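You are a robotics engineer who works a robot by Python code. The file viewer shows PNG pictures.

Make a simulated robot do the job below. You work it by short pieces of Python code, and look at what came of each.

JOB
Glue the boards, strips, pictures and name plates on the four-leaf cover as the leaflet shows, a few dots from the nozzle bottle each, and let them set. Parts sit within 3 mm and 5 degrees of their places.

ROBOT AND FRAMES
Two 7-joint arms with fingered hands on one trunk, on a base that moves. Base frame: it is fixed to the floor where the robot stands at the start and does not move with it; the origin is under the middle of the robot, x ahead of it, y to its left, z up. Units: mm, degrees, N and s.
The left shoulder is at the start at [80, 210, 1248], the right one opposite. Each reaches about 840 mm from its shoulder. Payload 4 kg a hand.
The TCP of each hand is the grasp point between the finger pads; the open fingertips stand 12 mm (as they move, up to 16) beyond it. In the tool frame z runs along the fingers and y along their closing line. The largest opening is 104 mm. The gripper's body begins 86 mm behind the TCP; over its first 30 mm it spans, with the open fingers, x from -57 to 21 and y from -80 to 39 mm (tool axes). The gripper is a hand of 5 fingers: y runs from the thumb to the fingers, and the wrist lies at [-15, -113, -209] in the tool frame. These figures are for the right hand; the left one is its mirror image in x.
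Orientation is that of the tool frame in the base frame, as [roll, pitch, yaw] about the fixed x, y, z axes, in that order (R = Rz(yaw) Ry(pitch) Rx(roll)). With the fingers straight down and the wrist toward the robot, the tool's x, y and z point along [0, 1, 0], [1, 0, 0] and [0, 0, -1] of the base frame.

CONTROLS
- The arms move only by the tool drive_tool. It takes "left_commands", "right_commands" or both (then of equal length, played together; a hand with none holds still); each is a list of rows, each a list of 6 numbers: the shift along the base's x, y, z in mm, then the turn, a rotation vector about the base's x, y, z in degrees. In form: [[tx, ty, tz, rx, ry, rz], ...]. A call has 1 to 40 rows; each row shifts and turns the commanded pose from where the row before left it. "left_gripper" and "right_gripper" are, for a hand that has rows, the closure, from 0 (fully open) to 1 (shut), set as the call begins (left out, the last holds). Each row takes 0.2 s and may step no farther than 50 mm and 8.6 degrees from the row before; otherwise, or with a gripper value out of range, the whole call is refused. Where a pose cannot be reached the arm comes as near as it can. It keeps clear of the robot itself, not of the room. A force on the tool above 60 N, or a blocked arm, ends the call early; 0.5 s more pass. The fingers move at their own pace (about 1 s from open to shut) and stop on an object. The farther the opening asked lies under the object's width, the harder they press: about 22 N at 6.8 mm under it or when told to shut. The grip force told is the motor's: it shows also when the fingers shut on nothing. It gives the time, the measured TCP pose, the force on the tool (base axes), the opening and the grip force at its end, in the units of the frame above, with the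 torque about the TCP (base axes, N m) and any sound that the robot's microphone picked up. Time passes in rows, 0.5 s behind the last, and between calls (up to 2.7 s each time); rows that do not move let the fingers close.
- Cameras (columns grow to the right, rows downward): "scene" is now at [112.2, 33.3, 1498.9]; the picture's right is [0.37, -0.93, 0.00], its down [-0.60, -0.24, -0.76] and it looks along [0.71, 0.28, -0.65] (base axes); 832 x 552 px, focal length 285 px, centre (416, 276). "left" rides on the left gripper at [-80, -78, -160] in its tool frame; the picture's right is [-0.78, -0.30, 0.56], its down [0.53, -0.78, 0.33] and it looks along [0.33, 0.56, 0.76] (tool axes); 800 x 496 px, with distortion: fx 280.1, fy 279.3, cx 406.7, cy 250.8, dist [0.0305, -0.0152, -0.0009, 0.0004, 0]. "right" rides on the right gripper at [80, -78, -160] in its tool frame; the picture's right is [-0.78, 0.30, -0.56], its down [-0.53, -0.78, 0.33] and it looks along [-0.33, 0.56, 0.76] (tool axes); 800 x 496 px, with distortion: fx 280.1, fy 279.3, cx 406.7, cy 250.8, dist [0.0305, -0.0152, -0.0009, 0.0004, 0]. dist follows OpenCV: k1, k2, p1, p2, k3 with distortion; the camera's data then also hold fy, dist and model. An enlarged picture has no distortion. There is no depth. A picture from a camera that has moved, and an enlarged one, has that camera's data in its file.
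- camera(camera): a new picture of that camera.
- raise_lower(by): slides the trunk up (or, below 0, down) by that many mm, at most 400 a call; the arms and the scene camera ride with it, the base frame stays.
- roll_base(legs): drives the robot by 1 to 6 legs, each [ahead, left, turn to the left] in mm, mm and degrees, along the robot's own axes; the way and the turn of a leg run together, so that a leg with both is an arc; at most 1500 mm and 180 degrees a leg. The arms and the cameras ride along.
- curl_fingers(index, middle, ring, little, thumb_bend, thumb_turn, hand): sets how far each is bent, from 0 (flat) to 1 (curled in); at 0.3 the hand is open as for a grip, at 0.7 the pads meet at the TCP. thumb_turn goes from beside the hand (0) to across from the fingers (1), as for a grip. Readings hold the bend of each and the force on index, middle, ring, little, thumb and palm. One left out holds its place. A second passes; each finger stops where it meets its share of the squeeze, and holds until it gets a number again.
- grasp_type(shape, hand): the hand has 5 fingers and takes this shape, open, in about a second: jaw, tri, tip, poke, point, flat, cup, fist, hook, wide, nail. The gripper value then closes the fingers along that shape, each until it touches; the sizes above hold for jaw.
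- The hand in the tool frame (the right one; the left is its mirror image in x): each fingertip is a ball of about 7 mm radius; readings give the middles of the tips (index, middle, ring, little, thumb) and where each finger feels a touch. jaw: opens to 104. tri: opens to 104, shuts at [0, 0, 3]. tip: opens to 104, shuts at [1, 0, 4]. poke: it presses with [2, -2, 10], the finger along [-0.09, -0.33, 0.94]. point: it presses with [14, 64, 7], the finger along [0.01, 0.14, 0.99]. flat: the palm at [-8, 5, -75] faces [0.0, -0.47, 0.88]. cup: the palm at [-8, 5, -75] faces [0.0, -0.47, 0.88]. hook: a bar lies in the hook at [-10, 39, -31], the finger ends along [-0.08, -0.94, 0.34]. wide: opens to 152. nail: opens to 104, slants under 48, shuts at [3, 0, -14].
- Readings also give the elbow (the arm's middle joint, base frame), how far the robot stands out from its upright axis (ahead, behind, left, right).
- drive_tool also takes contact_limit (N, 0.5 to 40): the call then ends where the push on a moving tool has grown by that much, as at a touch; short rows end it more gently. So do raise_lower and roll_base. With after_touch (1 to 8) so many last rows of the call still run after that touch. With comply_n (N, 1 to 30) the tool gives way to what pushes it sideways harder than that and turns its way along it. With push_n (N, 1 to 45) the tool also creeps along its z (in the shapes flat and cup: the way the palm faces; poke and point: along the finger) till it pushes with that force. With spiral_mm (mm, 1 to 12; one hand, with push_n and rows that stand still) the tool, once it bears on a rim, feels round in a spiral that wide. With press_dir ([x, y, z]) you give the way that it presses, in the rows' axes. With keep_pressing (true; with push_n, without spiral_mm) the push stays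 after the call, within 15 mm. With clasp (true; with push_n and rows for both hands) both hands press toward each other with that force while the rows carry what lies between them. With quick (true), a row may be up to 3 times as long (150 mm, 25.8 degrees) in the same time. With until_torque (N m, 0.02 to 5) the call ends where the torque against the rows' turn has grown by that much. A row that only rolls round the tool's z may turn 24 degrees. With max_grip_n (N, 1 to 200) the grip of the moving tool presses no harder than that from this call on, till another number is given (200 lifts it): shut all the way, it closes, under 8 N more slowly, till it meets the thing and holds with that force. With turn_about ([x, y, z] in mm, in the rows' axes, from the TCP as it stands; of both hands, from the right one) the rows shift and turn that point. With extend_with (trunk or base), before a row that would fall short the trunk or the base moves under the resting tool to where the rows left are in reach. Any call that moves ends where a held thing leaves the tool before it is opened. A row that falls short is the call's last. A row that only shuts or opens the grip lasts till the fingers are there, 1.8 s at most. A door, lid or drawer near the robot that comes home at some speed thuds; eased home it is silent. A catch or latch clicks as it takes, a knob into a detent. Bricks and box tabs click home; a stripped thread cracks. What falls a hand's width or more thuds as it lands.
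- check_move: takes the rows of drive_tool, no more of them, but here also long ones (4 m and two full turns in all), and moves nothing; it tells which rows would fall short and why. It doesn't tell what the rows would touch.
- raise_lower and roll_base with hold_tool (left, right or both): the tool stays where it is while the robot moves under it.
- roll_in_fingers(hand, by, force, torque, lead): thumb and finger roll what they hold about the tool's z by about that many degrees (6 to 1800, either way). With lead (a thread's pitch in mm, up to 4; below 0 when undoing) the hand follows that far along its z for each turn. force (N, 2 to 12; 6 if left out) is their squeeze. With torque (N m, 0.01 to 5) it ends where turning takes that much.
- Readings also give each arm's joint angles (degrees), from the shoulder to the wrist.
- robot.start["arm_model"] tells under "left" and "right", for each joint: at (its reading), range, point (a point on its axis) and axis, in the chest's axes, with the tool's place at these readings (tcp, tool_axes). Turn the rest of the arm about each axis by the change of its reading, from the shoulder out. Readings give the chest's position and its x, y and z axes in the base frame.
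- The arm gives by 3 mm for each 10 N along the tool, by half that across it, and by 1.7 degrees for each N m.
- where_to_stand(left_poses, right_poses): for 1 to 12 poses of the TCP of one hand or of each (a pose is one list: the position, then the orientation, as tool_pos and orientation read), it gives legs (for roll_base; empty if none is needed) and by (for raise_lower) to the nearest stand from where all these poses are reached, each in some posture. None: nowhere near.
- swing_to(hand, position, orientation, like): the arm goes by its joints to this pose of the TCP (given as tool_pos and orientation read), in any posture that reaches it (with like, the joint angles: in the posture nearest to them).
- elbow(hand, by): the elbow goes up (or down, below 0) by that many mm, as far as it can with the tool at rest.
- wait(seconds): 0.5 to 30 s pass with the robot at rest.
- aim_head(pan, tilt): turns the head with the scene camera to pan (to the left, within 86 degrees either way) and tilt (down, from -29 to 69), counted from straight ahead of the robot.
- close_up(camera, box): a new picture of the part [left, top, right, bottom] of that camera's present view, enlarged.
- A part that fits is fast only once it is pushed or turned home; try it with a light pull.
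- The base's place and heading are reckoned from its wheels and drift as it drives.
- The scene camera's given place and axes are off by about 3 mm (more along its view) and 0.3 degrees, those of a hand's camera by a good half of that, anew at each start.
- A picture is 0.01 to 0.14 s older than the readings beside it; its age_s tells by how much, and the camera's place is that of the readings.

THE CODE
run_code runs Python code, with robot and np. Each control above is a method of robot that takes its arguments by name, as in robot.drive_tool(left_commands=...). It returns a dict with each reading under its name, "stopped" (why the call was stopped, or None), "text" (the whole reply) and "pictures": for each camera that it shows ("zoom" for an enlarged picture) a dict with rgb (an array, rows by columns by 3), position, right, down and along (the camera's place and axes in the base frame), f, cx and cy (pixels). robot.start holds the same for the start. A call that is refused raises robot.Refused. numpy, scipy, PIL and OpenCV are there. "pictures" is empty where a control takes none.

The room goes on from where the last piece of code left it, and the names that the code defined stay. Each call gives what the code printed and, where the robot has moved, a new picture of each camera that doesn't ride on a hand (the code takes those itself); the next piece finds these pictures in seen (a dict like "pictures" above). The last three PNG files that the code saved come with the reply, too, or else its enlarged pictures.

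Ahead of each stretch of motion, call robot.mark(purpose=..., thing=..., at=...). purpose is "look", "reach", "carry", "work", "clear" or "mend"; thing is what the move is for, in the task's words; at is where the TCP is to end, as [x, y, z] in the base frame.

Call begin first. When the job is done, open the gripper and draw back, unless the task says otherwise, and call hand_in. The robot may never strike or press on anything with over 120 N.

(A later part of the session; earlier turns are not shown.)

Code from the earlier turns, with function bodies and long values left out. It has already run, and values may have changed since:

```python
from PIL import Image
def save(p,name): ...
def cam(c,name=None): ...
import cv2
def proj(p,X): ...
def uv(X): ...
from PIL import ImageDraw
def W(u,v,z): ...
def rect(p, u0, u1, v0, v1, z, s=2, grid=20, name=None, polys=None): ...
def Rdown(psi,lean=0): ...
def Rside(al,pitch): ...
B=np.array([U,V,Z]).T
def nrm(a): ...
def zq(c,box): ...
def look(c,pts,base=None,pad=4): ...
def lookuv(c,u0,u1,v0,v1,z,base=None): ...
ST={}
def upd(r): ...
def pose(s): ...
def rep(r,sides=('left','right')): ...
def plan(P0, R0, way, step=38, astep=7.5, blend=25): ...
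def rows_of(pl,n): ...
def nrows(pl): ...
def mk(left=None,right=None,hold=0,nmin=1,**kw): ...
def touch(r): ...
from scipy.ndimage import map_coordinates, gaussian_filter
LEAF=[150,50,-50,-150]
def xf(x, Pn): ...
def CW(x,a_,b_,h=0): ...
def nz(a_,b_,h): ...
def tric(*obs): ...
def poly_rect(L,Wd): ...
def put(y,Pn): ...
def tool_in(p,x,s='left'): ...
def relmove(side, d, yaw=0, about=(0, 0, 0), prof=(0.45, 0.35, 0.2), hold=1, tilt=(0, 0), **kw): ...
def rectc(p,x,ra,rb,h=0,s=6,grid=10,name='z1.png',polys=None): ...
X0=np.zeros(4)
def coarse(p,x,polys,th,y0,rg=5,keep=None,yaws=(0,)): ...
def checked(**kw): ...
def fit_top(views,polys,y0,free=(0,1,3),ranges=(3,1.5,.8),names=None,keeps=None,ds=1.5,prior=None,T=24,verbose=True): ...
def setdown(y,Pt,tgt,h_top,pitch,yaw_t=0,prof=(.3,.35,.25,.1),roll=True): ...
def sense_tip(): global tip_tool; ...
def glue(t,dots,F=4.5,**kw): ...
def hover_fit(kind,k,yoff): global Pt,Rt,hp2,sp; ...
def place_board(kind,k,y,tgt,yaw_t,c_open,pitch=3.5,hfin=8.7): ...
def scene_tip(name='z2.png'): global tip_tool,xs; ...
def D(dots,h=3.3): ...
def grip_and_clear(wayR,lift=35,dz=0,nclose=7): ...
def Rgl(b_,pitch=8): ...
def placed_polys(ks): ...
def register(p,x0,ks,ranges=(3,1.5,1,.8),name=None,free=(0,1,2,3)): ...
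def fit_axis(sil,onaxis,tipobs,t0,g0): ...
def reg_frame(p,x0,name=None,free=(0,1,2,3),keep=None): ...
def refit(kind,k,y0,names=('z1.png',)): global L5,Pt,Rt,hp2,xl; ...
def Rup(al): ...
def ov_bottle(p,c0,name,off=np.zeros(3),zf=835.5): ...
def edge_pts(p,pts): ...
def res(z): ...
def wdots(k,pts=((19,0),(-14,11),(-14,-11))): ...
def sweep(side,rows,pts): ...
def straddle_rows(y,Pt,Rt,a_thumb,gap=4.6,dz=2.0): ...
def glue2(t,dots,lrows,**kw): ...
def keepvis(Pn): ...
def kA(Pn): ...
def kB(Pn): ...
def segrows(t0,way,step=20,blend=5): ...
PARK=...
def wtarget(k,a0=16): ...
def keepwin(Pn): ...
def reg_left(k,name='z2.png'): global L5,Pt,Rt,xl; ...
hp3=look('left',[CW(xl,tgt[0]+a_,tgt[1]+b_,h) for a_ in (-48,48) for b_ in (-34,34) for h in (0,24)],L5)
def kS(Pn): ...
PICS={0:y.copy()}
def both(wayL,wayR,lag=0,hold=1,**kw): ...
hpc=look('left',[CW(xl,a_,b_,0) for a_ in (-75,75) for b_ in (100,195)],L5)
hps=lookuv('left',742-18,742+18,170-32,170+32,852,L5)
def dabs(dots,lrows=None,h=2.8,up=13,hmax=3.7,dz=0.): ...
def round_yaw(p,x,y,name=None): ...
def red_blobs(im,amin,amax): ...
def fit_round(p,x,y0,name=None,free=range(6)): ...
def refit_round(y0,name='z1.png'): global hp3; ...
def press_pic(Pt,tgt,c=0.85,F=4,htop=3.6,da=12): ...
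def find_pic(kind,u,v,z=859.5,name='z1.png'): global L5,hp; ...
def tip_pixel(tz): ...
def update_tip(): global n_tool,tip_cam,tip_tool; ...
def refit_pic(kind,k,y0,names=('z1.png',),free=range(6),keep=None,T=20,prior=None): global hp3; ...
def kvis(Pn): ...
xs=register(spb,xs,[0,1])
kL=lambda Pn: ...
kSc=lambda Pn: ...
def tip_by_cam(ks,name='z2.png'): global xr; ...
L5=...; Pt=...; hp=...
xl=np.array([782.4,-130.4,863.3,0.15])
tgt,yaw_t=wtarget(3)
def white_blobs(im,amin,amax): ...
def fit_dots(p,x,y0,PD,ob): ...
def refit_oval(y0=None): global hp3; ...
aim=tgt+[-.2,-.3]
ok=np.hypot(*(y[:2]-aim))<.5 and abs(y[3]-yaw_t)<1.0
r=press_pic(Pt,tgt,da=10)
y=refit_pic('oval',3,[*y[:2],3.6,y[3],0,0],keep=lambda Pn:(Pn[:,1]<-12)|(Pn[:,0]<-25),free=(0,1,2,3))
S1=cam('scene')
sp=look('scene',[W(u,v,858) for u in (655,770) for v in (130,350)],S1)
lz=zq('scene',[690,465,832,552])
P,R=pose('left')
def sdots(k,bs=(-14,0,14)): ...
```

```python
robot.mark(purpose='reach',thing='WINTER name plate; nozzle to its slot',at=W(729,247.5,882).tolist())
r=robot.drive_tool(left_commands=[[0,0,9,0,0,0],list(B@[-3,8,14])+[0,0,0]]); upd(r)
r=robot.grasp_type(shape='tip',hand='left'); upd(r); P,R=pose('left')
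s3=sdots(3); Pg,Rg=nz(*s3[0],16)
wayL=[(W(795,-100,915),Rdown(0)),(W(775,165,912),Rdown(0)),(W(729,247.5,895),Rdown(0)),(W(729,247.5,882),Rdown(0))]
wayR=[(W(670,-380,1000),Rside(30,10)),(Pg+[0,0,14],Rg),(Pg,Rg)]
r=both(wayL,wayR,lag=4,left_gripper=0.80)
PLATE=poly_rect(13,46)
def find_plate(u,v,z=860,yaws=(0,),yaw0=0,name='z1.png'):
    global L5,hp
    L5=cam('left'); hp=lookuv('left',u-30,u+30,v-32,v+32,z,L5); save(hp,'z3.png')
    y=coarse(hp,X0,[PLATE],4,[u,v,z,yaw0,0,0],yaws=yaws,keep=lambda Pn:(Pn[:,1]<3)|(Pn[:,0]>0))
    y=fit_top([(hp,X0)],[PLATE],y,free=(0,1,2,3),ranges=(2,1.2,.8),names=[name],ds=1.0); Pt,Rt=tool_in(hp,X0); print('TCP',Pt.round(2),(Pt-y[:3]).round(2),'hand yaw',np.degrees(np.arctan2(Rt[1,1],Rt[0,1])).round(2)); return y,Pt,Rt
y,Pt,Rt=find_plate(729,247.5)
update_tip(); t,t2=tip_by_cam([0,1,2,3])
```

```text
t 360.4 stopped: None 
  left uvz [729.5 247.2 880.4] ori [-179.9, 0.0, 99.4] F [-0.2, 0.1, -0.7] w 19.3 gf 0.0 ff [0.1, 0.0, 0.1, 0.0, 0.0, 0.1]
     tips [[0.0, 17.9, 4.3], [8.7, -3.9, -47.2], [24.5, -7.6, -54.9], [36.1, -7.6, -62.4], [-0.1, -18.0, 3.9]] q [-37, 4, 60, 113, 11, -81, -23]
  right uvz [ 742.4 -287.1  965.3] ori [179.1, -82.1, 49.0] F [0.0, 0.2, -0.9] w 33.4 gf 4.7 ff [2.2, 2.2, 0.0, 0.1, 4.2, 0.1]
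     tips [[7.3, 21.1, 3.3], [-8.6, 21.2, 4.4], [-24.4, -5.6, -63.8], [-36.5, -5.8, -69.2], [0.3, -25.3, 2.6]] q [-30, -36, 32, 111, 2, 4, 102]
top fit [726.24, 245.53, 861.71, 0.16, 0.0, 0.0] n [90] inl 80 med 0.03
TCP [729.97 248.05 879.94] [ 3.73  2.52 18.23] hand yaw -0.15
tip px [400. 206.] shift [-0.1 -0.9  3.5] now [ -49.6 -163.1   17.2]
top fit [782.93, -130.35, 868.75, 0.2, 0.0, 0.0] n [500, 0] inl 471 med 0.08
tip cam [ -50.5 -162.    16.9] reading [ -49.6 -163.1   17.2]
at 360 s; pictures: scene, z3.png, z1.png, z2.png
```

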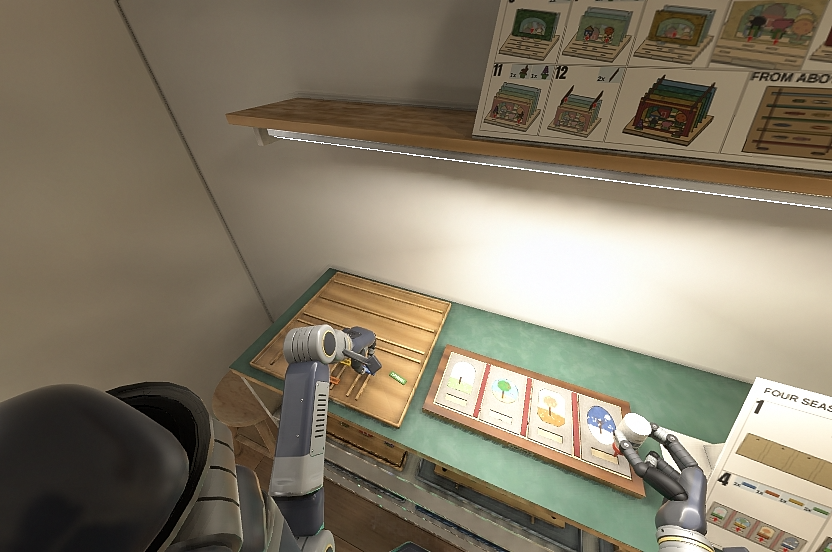

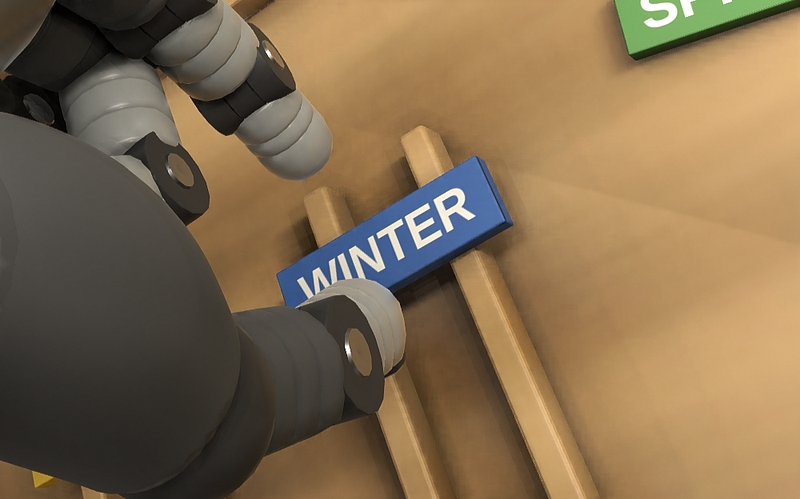

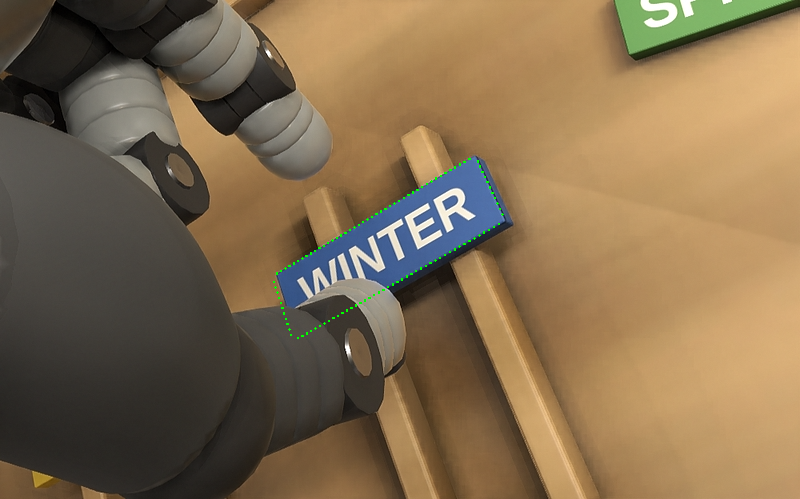

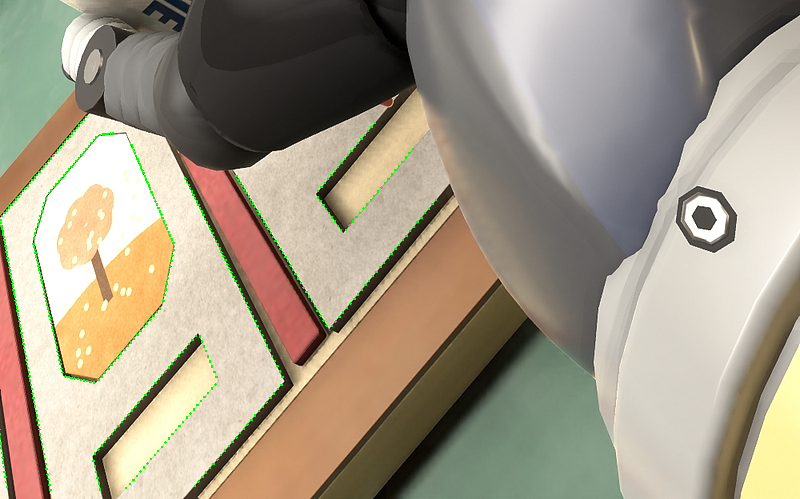

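```python
zz=look('left',[W(y[0]+a_,y[1]+b_,y[2]+h) for a_ in (-10,24) for b_ in (-28,-4) for h in (0,-10)],L5)
I=Image.fromarray(np.asarray(zz['rgb']).astype(np.uint8)); d=ImageDraw.Draw(I)
for h,cl in ((0,(0,255,0)),(-3,(255,0,0)),(-4,(255,0,255))):
    for q in proj(zz,xf(X0,put(y,np.array([[-6.5,-23,h],[6.5,-23,h]])))): d.ellipse([q[0]-2,q[1]-2,q[0]+2,q[1]+2],fill=cl)
I.save('z1.png')
hps2=lookuv('left',742-18,742+18,170-32,170+32,853,L5); ys2=coarse(hps2,X0,[PLATE],4,[742,168,854,-13.5,0,0])
ys2=fit_top([(hps2,X0)],[PLATE],ys2,free=(0,1,2,3),ranges=(2,1.2,.8),names=['z2.png'],ds=1.0)
rect(hp,700,760,215,280,y[2]-4,s=10,grid=5,name='z3.png')
```

```text
top fit [738.89, 168.98, 854.36, -13.52, 0.0, 0.0] n [110] inl 98 med 0.01
at 360 s; pictures: z1.png, z2.png, z3.png
```

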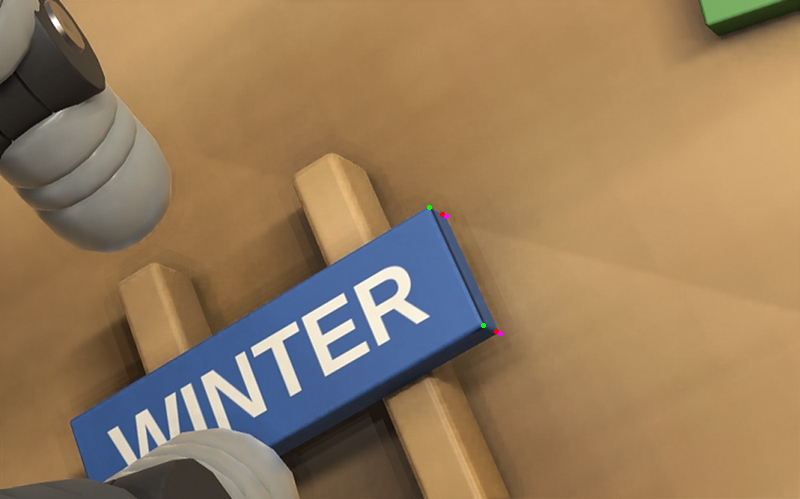

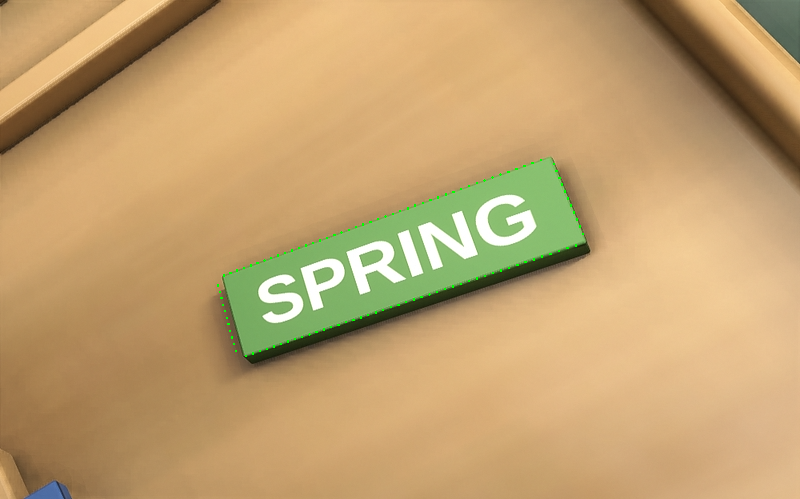

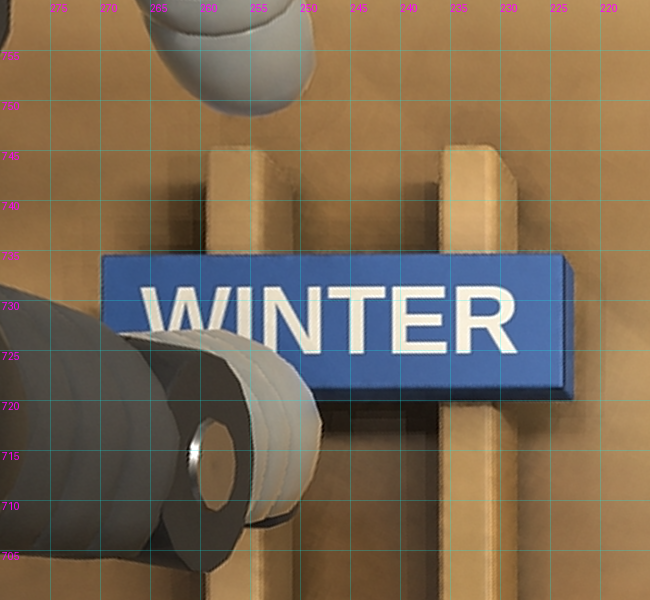

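```python
hpc2=look('left',[CW(xl,a_,b_,0) for a_ in (-75,75) for b_ in (100,195)],L5); xB=register(hpc2,np.array([782,-130,863.5,0.1]),[0],name='z3.png')
xA=register(hpc,np.array([782.15,-130.02,865.07,0.02]),[0])
def corners(p,guess,x,y):
    # sub-pixel top corners of a plate from its four edges
    g=gaussian_filter(np.asarray(p['rgb']).astype(float),(.8,.8,0)); L=[]; G=np.array(guess,float); cen=G.mean(0)
    for i in range(4):
        a_,b_=G[i],G[(i+1)%4]; t=nrm(b_-a_); n=np.array([t[1],-t[0]]); n=n if n@((a_+b_)/2-cen)>0 else -n; pts=[]
        for s in np.linspace(.15,.85,25):
            c=a_+(b_-a_)*s; o=np.arange(-4,4.01,.2); q=c+o[:,None]*n
            I=np.stack([map_coordinates(g[...,k],[q[:,1]-.5,q[:,0]-.5],order=1) for k in range(3)],-1); gr=np.linalg.norm(I[6:]-I[:-6],axis=1); pts.append(q[gr.argmax()+3])
        pts=np.array(pts); vx,vy,x0,y0=cv2.fitLine(pts.astype(np.float32),cv2.DIST_HUBER,0,.01,.01).ravel(); L.append(np.cross([x0,y0,1],[x0+vx,y0+vy,1]))
    C=[np.cross(L[i-1],L[i]) for i in range(4)]; return np.array([c[:2]/c[2] for c in C])
cA=corners(hps,[(198,201),(532,169),(566,292),(215,309)],None,None); cB=corners(hps2,[(222,277),(552,158),(585,243),(245,356)],None,None); print(cA.round(1),cB.round(1))
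C3=[]
for qa,qb in zip(cA,cB):
    X,e=tric((hps,xA,qa),(hps2,xB,qb)); C3.append(X); print(X.round(2),e)
C3=np.array(C3); print([np.linalg.norm(C3[i]-C3[i-1]).round(2) for i in range(4)],C3.mean(0))
print('round top rel cover',860.75-xA[2],' winter fit rel cover',y[2]-xB[2])
```

```text
reg [ 7.8103e+02 -1.3089e+02  8.6230e+02  1.8000e-01]
reg [ 7.8243e+02 -1.3002e+02  8.6514e+02  1.3000e-01]
[[197.4 202. ]
 [532.3 170.5]
 [566.3 291.8]
 [216.3 310.2]] [[222.6 275.2]
 [550.9 156.1]
 [586.  242.1]
 [244.6 356.6]]
[-26.82 320.29 -13.32] [0.1, 0.1]
[-37.84 275.31 -13.3 ] [0.1, 0.1]
[-50.79 278.54 -13.45] [0.1, 0.1]
[-39.82 323.56 -13.59] [0.1, 0.1]
[np.float64(13.41), np.float64(46.31), np.float64(13.35), np.float64(46.34)] [-38.81735558 299.42792838 -13.41462165]
round top rel cover -4.394439737513153  winter fit rel cover -0.5893317230425055
at 360 s; pictures: z3.png
```

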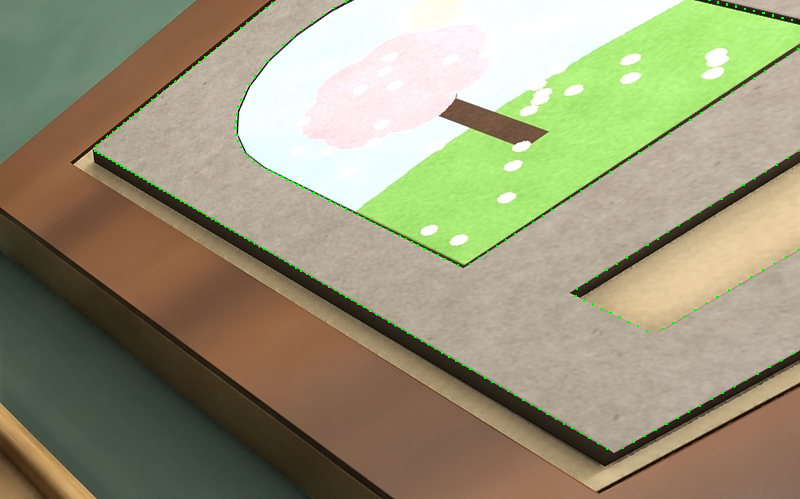

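```python
PLATE=poly_rect(13.35,46.33)
kP=lambda Pn:(Pn[:,1]<-2)|(Pn[:,0]>2.5)
y=fit_top([(hp,X0)],[PLATE],[728,247,858.5,0.1,0,0],free=(0,1,2,3),ranges=(1.5,1,.7),names=['z1.png'],ds=0.7,keeps=[kP]); print(Pt-y[:3])
ys2=fit_top([(hps2,X0)],[PLATE],[741,168.7,850,-13.5,0,0],free=(0,1,2,3),ranges=(2,1.2,.7),names=['z2.png'],ds=0.7)
rect(hp,700,760,215,280,y[2]-3,s=10,grid=5,name='z3.png')
```

```text
top fit [728.19, 247.1, 857.03, 0.16, 0.0, 0.0] n [113] inl 113 med 0.02
[ 1.78018285  0.94648559 22.90861095]
top fit [741.15, 168.53, 849.27, -13.42, 0.0, 0.0] n [158] inl 158 med 0.05
at 360 s; pictures: z1.png, z2.png, z3.png
```

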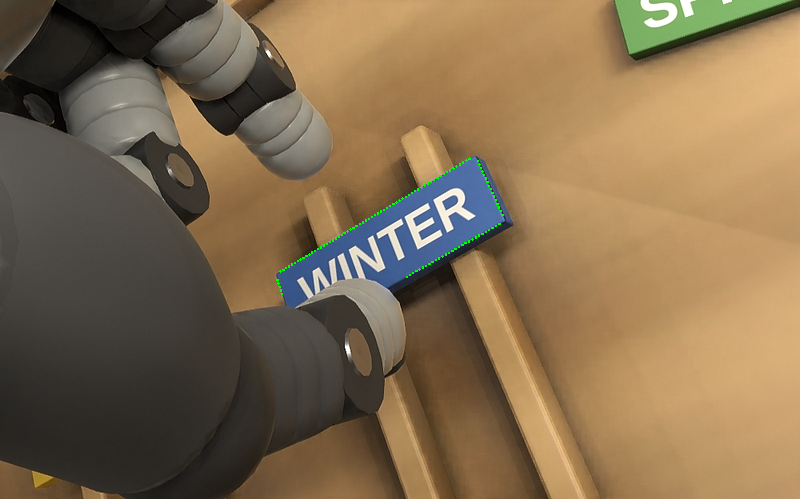

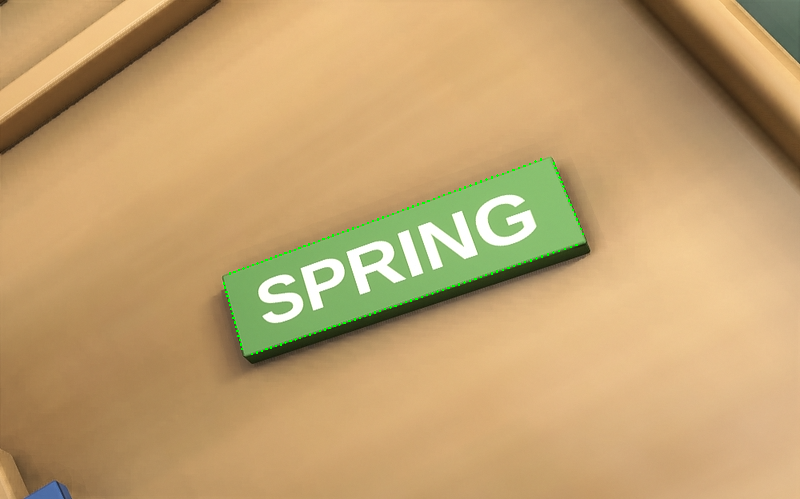

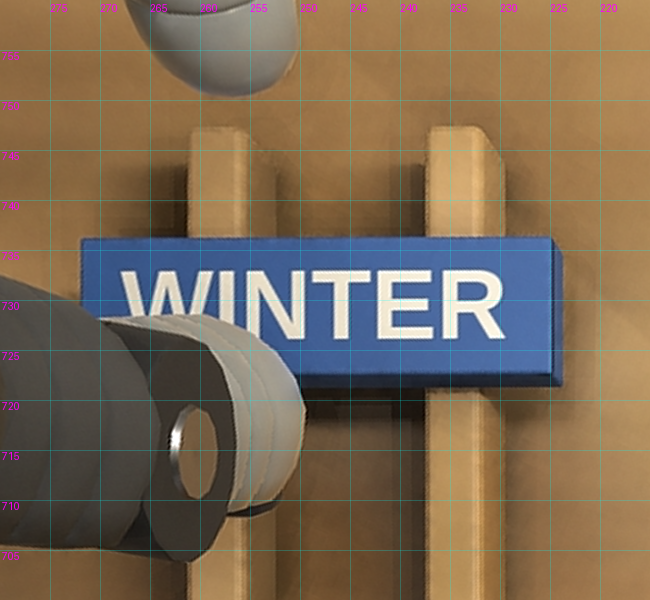

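```python
def plate_rows(y,Pt,Rt,dv=-0.4,dz=2.0):
    mid=Rt@((np.array(ST['left_fingertips'][0])+ST['left_fingertips'][4])/2*[0,1,0]); d=np.array([y[0]-mid[0],y[1]+dv,y[2]+dz])-Pt
    pl=plan(np.zeros(3),np.eye(3),[(np.array(w,float),np.eye(3)) for w in [(d[0],d[1],-7),d]],step=7,blend=3); rr=rows_of(pl,nrows(pl)); rr[:,:3]=rr[:,:3]@B.T
    return rr.tolist()
lr=plate_rows(y,Pt,Rt)
dd=[(a_+.8,b_) for a_,b_ in D(s3,3)]; print(np.round(dd,1).tolist())
robot.mark(purpose='work',thing='three glue dots in the winter slot; left fingertips astride the WINTER plate',at=nz(*dd[-1],3)[0].tolist())
r=dabs(dd,lr,dz=0.2,up=12); print(r['left_wrist_force'],r['left_finger forces'])
def plate_here(y,name='z1.png',free=(0,1,2,3),keep=lambda Pn:(Pn[:,1]<-9)|((Pn[:,0]>2.5)&(Pn[:,1]>9))):
    global L5,hp,Pt,Rt
    L5=cam('left'); hp=lookuv('left',y[0]-26,y[0]+26,y[1]-30,y[1]+30,y[2],L5); save(hp,'z3.png'); Pt,Rt=tool_in(hp,X0)
    y=coarse(hp,X0,[PLATE],3,y,rg=3,keep=keep)
    y=fit_top([(hp,X0)],[PLATE],y,free=free,ranges=(1.5,1,.7),names=[name],ds=.7,keeps=[keep]); print('TCP-plate',(Pt-y[:3]).round(2)); return y
y=plate_here(y)
S1=cam('scene'); sp=look('scene',[CW(xs,a_,b_,hh) for a_ in (-75,-20) for b_ in (-190,-110) for hh in (0,10)],S1); rectc(sp,xs,(-75,-20),(-190,-110),0,8,10,'z2.png')
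```

```text
[[-47.3, -165.6], [-47.4, -151.6], [-47.6, -137.6]]
dab [ -45.7 -165.6    2.7]  361.8
dab [ -46.8 -152.5    2.1]  363.0
dab [ -47.6 -137.6    3.1]  364.5
[2.3, 2.1, 0.1, 0.0, 4.3, 0.1]
[0.2, 0.0, -0.2] [0.0, 0.2, 0.0, 0.1, 0.0, 0.0]
top fit [728.39, 247.42, 858.13, 0.08, 0.0, 0.0] n [78] inl 78 med 0.01
TCP-plate [-0.49  0.17  2.24]
at 365 s; pictures: scene, z3.png, z1.png, z2.png
```

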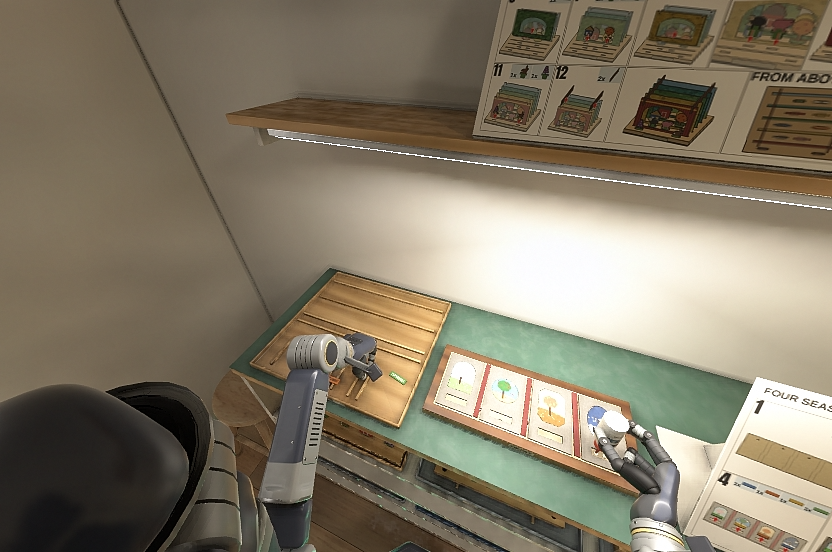

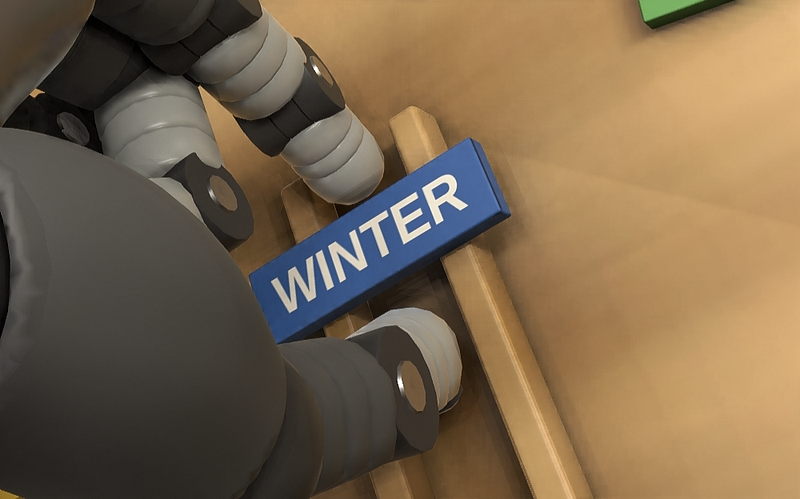

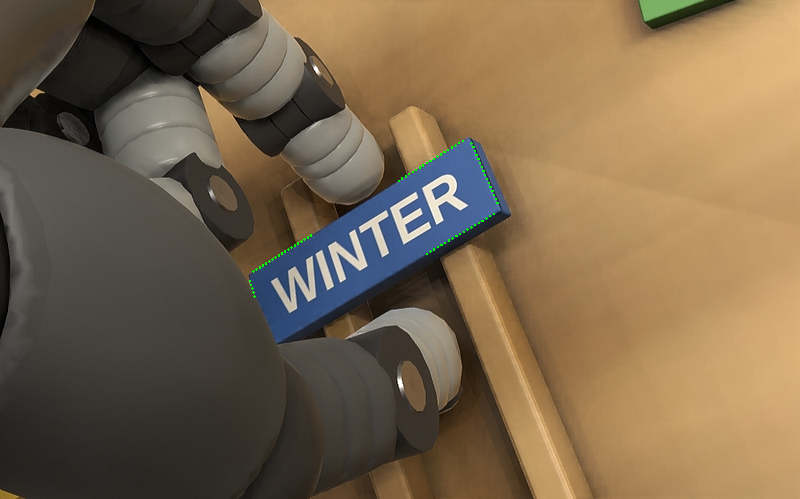

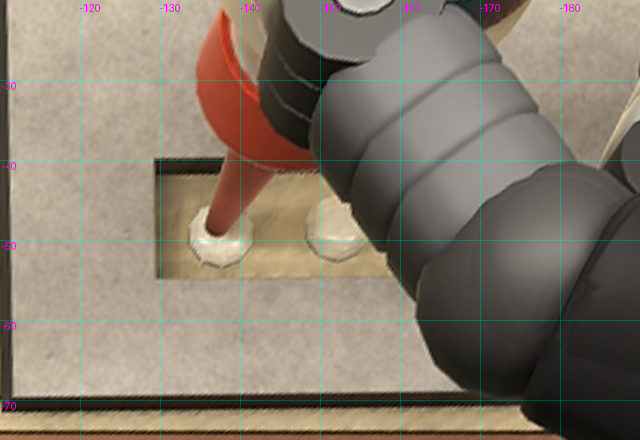

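```python
def pinch_and_clear(wayR,lift=32,F=3):
    r=robot.drive_tool(left_commands=[[0]*6],left_gripper=1.0,max_grip_n=F); upd(r)
    up=[[0,0,lift*k,0,0,0] for k in (.12,.25,.3,.22,.11)]; n=max(len(mk(right=wayR)['right_commands']),8)
    cr=mk(right=wayR,nmin=n)['right_commands']; cl=[[0]*6]*(n-5)+up
    tx=robot.check_move(left_commands=cl,right_commands=cr)['text'].split('\n')[0]
    if 'every row' not in tx: raise RuntimeError(tx)
    r=robot.drive_tool(left_commands=cl,right_commands=cr); rep(r,['left']); touch(r); return r
P,R=pose('right'); wayR=[(P+[0,0,34],R)]+PARK[3]
robot.mark(purpose='carry',thing='WINTER plate off its rails; bottle out of the way',at=(pose('left')[0]+[0,0,32]).tolist())
r=pinch_and_clear(wayR)
y=plate_here([y[0],y[1],y[2]+32,0,0,0]); y6=fit_top([(hp,X0)],[PLATE],y,free=(0,1,2,3,4),ranges=(1,.7),ds=.7,keeps=[lambda Pn:(Pn[:,1]<-9)|((Pn[:,0]>2.5)&(Pn[:,1]>9))])
S1=cam('scene'); sp=look('scene',[CW(xs,a_,b_,hh) for a_ in (-75,-20) for b_ in (-190,-110) for hh in (0,10)],S1); rectc(sp,xs,(-75,-20),(-190,-110),0,8,10,'z2.png')
```

```text
t 369.2 stopped: None 
  left uvz [727.4 245.4 892.9] ori [-179.9, -0.1, 99.3] F [-0.6, -0.4, -0.2] w 5.8 gf 2.8 ff [4.5, 0.1, 0.1, 0.1, 4.4, 0.1]
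     tips [[-1.4, 11.0, 4.5], [9.1, -4.1, -53.6], [24.4, -6.7, -61.3], [36.2, -8.0, -65.7], [-1.4, -13.5, 2.9]] q [-36, 6, 60, 114, 10, -83, -24]
['left_touch: [[-0.9, 6.2, 4.8], -, -, -, [-1.1, -7.9, 3.2]]', 'right_touch: [[8.4, 18.1, 3.1], [-9.0, 18.0, 3.2], -, -, [0.4, -18.6, 1.2]]']
top fit [728.02, 247.3, 889.06, -0.0, 0.0, 0.0] n [78] inl 73 med 0.03
TCP-plate [ 1.36 -0.06  4.04]
top fit [728.23, 247.19, 888.64, -0.89, -1.79, 0.0] n [78] inl 77 med 0.0
at 369 s; pictures: scene, z3.png, z1.png, z2.png
```

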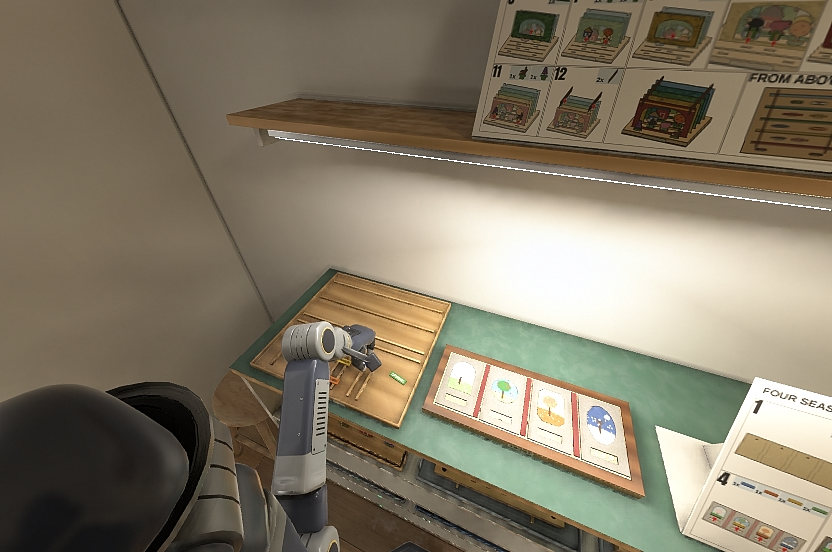

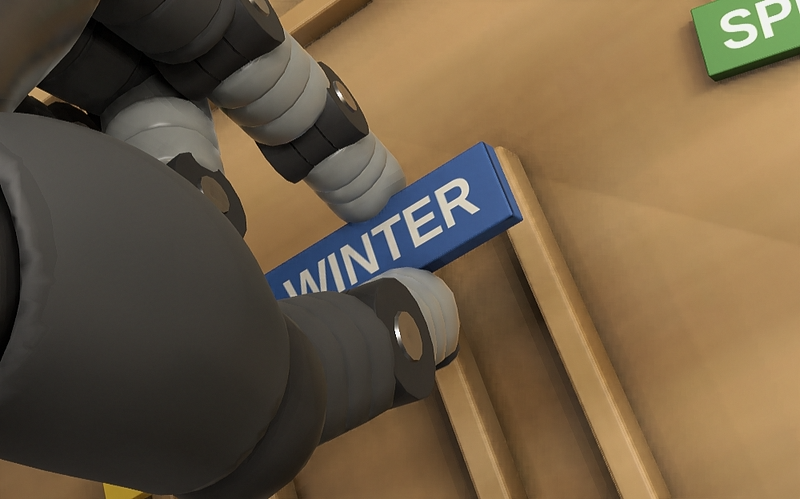

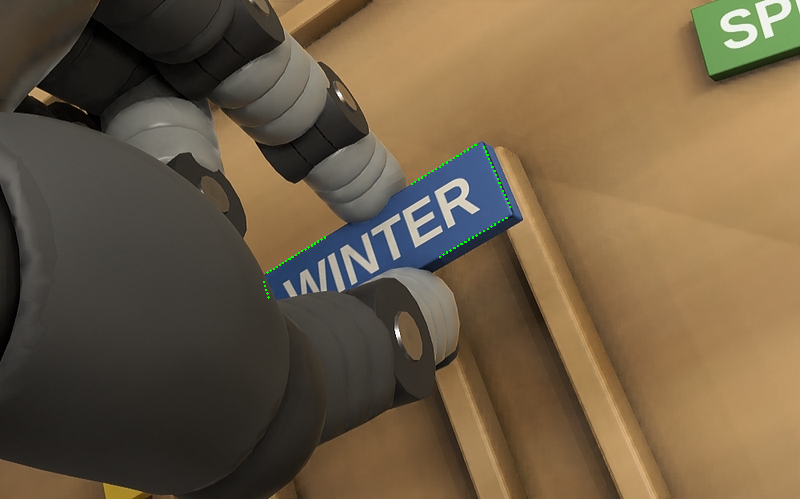

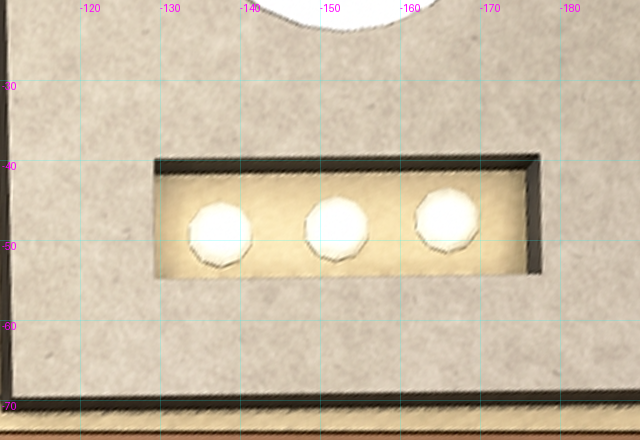

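```python
kH=lambda Pn:(Pn[:,1]<-9)|((Pn[:,0]>2.5)&(Pn[:,1]>9))
y6=fit_top([(hp,X0)],[PLATE],[y[0],y[1],Pt[2]-2.5,0,0,5],free=range(6),ranges=(1,.7),ds=.7,keeps=[kH],prior=[0,0,.1,0,0,0.02]); rel=y6[:3]-Pt; print(rel)
xl=np.array([782.1,-130.1,863.0,0.13])
tgt,yaw_t=wtarget(3,-48); Pd=W(xl[0]+tgt[0]-rel[0]-.3,xl[1]+tgt[1]-rel[1],xl[2]+21)
robot.mark(purpose='carry',thing='WINTER plate into its slot',at=(Pd-[0,0,6]).tolist())
Rl=Rdown(-0.1+yaw_t-y6[3])
r=checked(left=[(W(770,165,903),Rl),(W(785,-100,903),Rl),(W(742,-260,900),Rl),(Pd+[0,0,8],Rl),(Pd,Rl)],hold=1,step=45); touch(r)
def refit_plate(k,y0=None,held=True,keep=None):
    global hp3
    reg_left(k,'z2.png')
    hp3=look('left',[CW(xl,tgt[0]+a_,tgt[1]+b_,h) for a_ in (-20,20) for b_ in (-30,30) for h in (0,20)],L5); save(hp3,'z3.png')
    kk=keep or kH
    if y0 is None: y0=[*(Pt+rel),*ylast[3:]]
    y=coarse(hp3,xl,[PLATE],3,y0,rg=1.5,keep=kk,yaws=(-2,-1,0,1,2))
    y=fit_top([(hp3,xl)],[PLATE],y,free=range(6),ranges=(1.2,.9,.7),ds=.7,keeps=[kk],prior=[0,0,.1,0,0,0.02],names=['z1.png'])
    print('  off',(y[:2]-tgt).round(2),'yaw',round(y[3]-yaw_t,2),'rel',(y[:3]-Pt).round(2)); return y
ylast=y6.copy(); ylast[3]=yaw_t
y=refit_plate(3)
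```

```text
top fit [728.25, 247.23, 888.54, -0.87, -1.84, -0.39] n [78] inl 78 med 0.0
[-1.12656011 -0.00833209 -4.55778297]
t 373.0 stopped: None 
  left uvz [ 734.9 -281.   882.8] ori [179.7, 0.0, 100.7] F [0.1, 0.1, 0.8] w 7.2 gf 2.6 ff [4.1, 0.1, 0.0, 0.0, 4.1, 0.0]
     tips [[-1.4, 11.0, 4.5], [9.1, -4.1, -53.6], [24.4, -6.7, -61.3], [36.2, -8.0, -65.7], [0.7, -14.1, 3.1]] q [-74, 50, 30, 52, -52, -74, 55]
['left_touch: [[-0.2, 5.6, 3.8], -, -, -, [-0.7, -8.3, 2.8]]', 'right_touch: [[7.7, 17.8, 2.7], [-8.6, 17.3, 2.6], -, -, [-0.2, -19.1, 1.9]]']
reg [ 7.8376e+02 -1.3066e+02  8.6244e+02  6.0000e-02]
TCP [ -46.54 -149.25   20.26]
top fit [-47.64, -148.88, 15.6, -0.4, -1.1, -0.54] n [78] inl 77 med 0.0
  off [0.85 2.91] yaw -1.1 rel [-1.1   0.38 -4.66]
at 373 s; pictures: scene, z2.png, z3.png, z1.png
```

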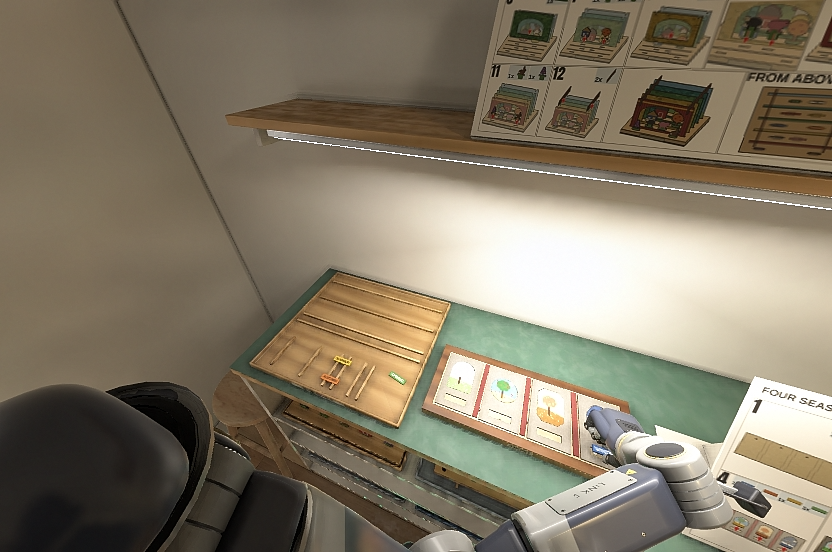

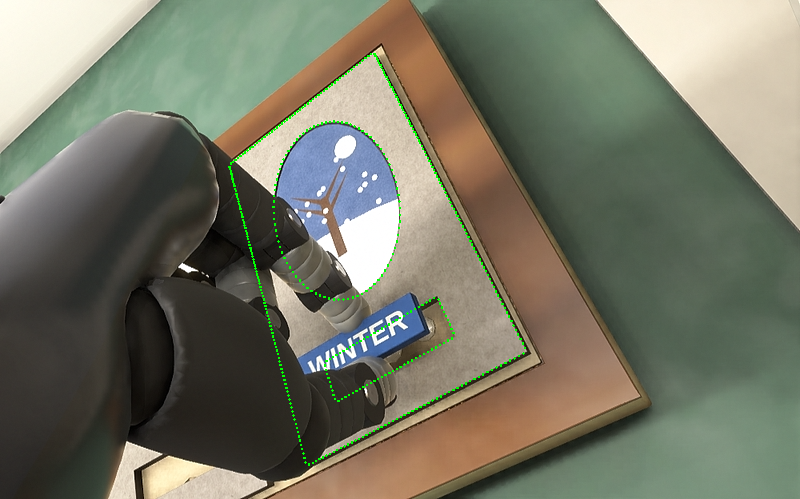

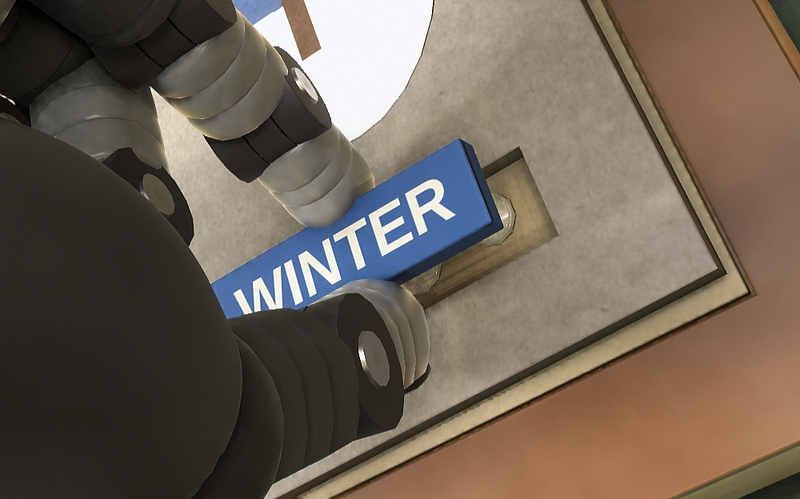

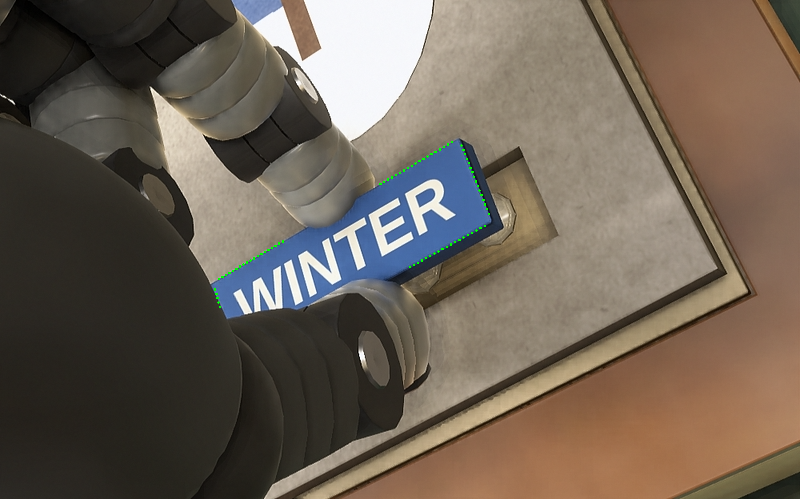

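```python
S1=cam('scene'); spb=look('scene',[CW(xs,a_,b_,0) for a_ in (-85,85) for b_ in (-130,100)],S1); xs=register(spb,xs,[1,2])
sp=look('scene',[CW(xs,tgt[0]+a_,tgt[1]+b_,h) for a_ in (-20,20) for b_ in (-30,40) for h in (0,20)],S1); save(sp,'z3.png')
kH=lambda Pn:(Pn[:,1]<-9)|((Pn[:,0]>6.5)&(Pn[:,1]>9)&(Pn[:,1]<20))
kSp=lambda Pn:(Pn[:,1]>9)
y=fit_top([(hp3,xl)],[PLATE],[y[0]-1,y[1]-1,Pt[2]-2.1,*y[3:]],free=(0,1,3,4,5),ranges=(1.2,.9,.7),ds=.7,keeps=[kH],prior=[0,0,0,0,.02,0.02]); print((y[:2]-tgt).round(2))
yj=fit_top([(hp3,xl),(sp,xs)],[PLATE],y,free=range(6),ranges=(1.5,1.2,.9),ds=.7,keeps=[kH,kSp],prior=[0,0,.1,0,.02,0.02],names=['z1.png','z2.png']); print((yj[:2]-tgt).round(2),yj[:3]-Pt)
```

```text
reg [ 7.7983e+02 -1.2729e+02  8.6211e+02  7.0000e-02]
top fit [-48.85, -149.69, 18.16, -0.06, -0.44, 1.26] n [70] inl 70 med 0.0
[-0.35  2.09]
top fit [-49.06, -149.75, 18.64, 0.28, 0.38, 1.62] n [70, 54] inl 124 med 0.0
[-0.56  2.04] [-2.51564655 -0.49599821 -1.62121415]
at 373 s; pictures: z3.png, z1.png, z2.png
```

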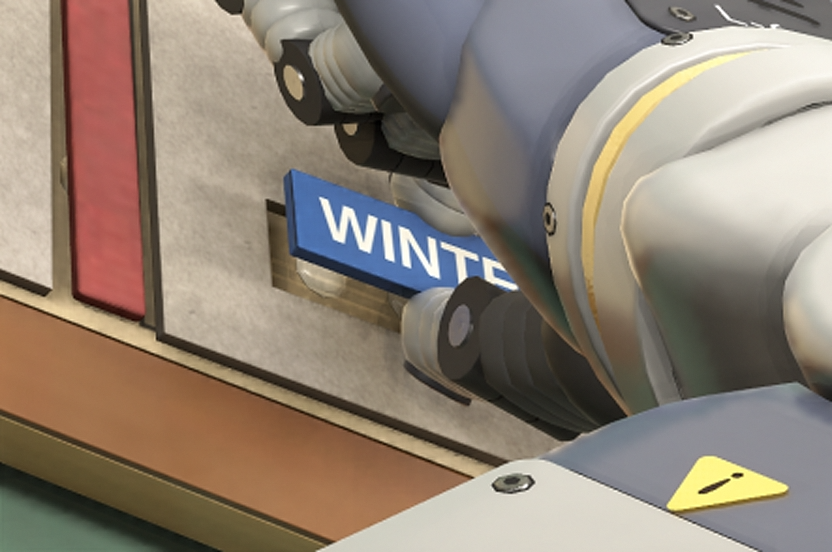

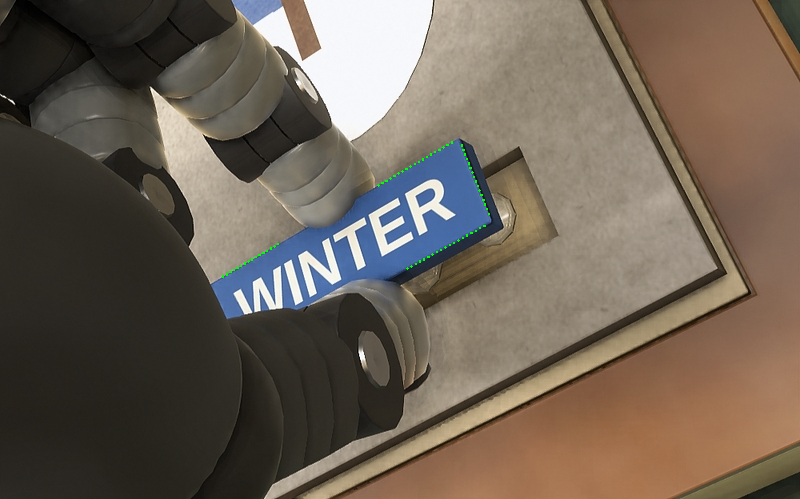

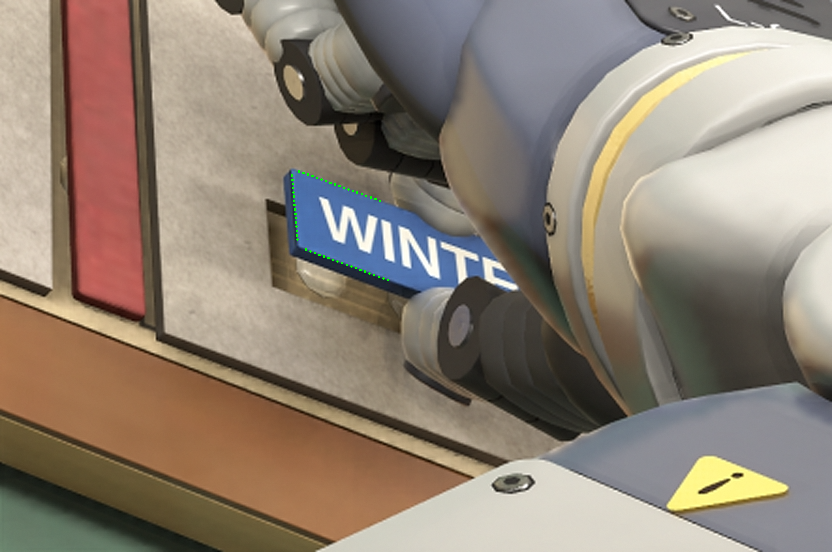

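```python
def refit_plate(k,y0=None,zrel=-1.9,scene=True):
    global hp3,xs,S1,sp
    reg_left(k,None)
    hp3=look('left',[CW(xl,tgt[0]+a_,tgt[1]+b_,h) for a_ in (-20,20) for b_ in (-30,30) for h in (0,20)],L5)
    held=y0 is None
    if held: y0=[*(Pt+rel)[:2],Pt[2]+zrel,*ylast[3:]]
    y=coarse(hp3,xl,[PLATE],3,y0,rg=1.5,keep=kH,yaws=(-2,-1,0,1,2))
    y=fit_top([(hp3,xl)],[PLATE],y,free=(0,1,3,4,5),ranges=(1.2,.9,.7),ds=.7,keeps=[kH],prior=[0,0,0,0,.03,0.03],names=['z1.png'])
    S1=cam('scene'); sp=look('scene',[CW(xs,tgt[0]+a_,tgt[1]+b_,h) for a_ in (-20,20) for b_ in (-30,40) for h in (0,20)],S1); save(sp,'z2.png')
    if scene:
        spb=look('scene',[CW(xs,a_,b_,0) for a_ in (-85,85) for b_ in (LEAF[k]+15,min(LEAF[k]+250,200))],S1); xs=register(spb,xs,[j for j in (k-2,k-1) if j>=0])
        yj=fit_top([(hp3,xl),(sp,xs)],[PLATE],y,free=range(6),ranges=(1.5,1.2,.9),ds=.7,keeps=[kH,kSp],prior=[0,0,.1,0,.02,0.02],names=['z1.png','z2.png'])
        print('  single',(y[:2]-tgt).round(2),'joint',(yj[:2]-tgt).round(2)); y=(y+yj)/2
    print('  off',(y[:2]-tgt).round(2),'yaw',round(y[3]-yaw_t,2),'rel',(y[:3]-Pt).round(2)); return y
y=(y+yj)/2
r=setdown(y,Pt,tgt,y[2]-(Pt[2]-15.9),y[5],yaw_t,prof=(.45,.35,.2),roll=False); print(r['left_wrist_force'],r['left_finger forces'])
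rel=y[:3]-Pt; ylast=y.copy(); ylast[3]=yaw_t; y=refit_plate(3)
def centred(y,ta=.45,tb=.5): return abs(y[0]-tgt[0])+23*abs(np.radians(y[3]-yaw_t))*.6<ta+.15 and abs(y[1]-tgt[1])<tb
ok=centred(y)
if ok:
    r=robot.drive_tool(left_commands=[[0]*6]*2,left_gripper=0.80); rep(r,[])
    y=refit_plate(3,[*y[:2],3.1,y[3],0,0])
print(ok)
```

```text
[0.0, 0.3, 1.6] [4.1, 0.0, 0.1, 0.0, 4.0, 0.0]
reg [ 7.8231e+02 -1.2978e+02  8.6271e+02  2.3000e-01]
TCP [ -46.15 -151.42   16.34]
top fit [-48.52, -151.91, 14.44, 0.59, 0.02, 1.55] n [70] inl 70 med 0.0
reg [ 7.7980e+02 -1.2735e+02  8.6215e+02  6.0000e-02]
top fit [-48.62, -151.94, 14.65, 0.7, 0.24, 1.64] n [70, 54] inl 124 med 0.0
  single [-0.03 -0.12] joint [-0.12 -0.15]
  off [-0.07 -0.14] yaw -0.05 rel [-2.43 -0.5  -1.8 ]
t 375.6 stopped: None 
reg [ 7.8216e+02 -1.2979e+02  8.6284e+02  2.3000e-01]
TCP [ -46.14 -151.23   16.03]
top fit [-48.94, -151.45, 3.1, 1.33, -0.21, -0.07] n [70] inl 70 med 0.0
reg [ 7.7988e+02 -1.2734e+02  8.6206e+02  6.0000e-02]
top fit [-48.9, -151.3, 2.94, 1.88, 0.6, -1.45] n [70, 54] inl 116 med 0.04
  single [-0.44  0.34] joint [-0.4   0.48]
  off [-0.42  0.41] yaw 0.91 rel [ -2.77  -0.15 -13.01]
True
at 376 s; pictures: scene, z1.png, z2.png
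```

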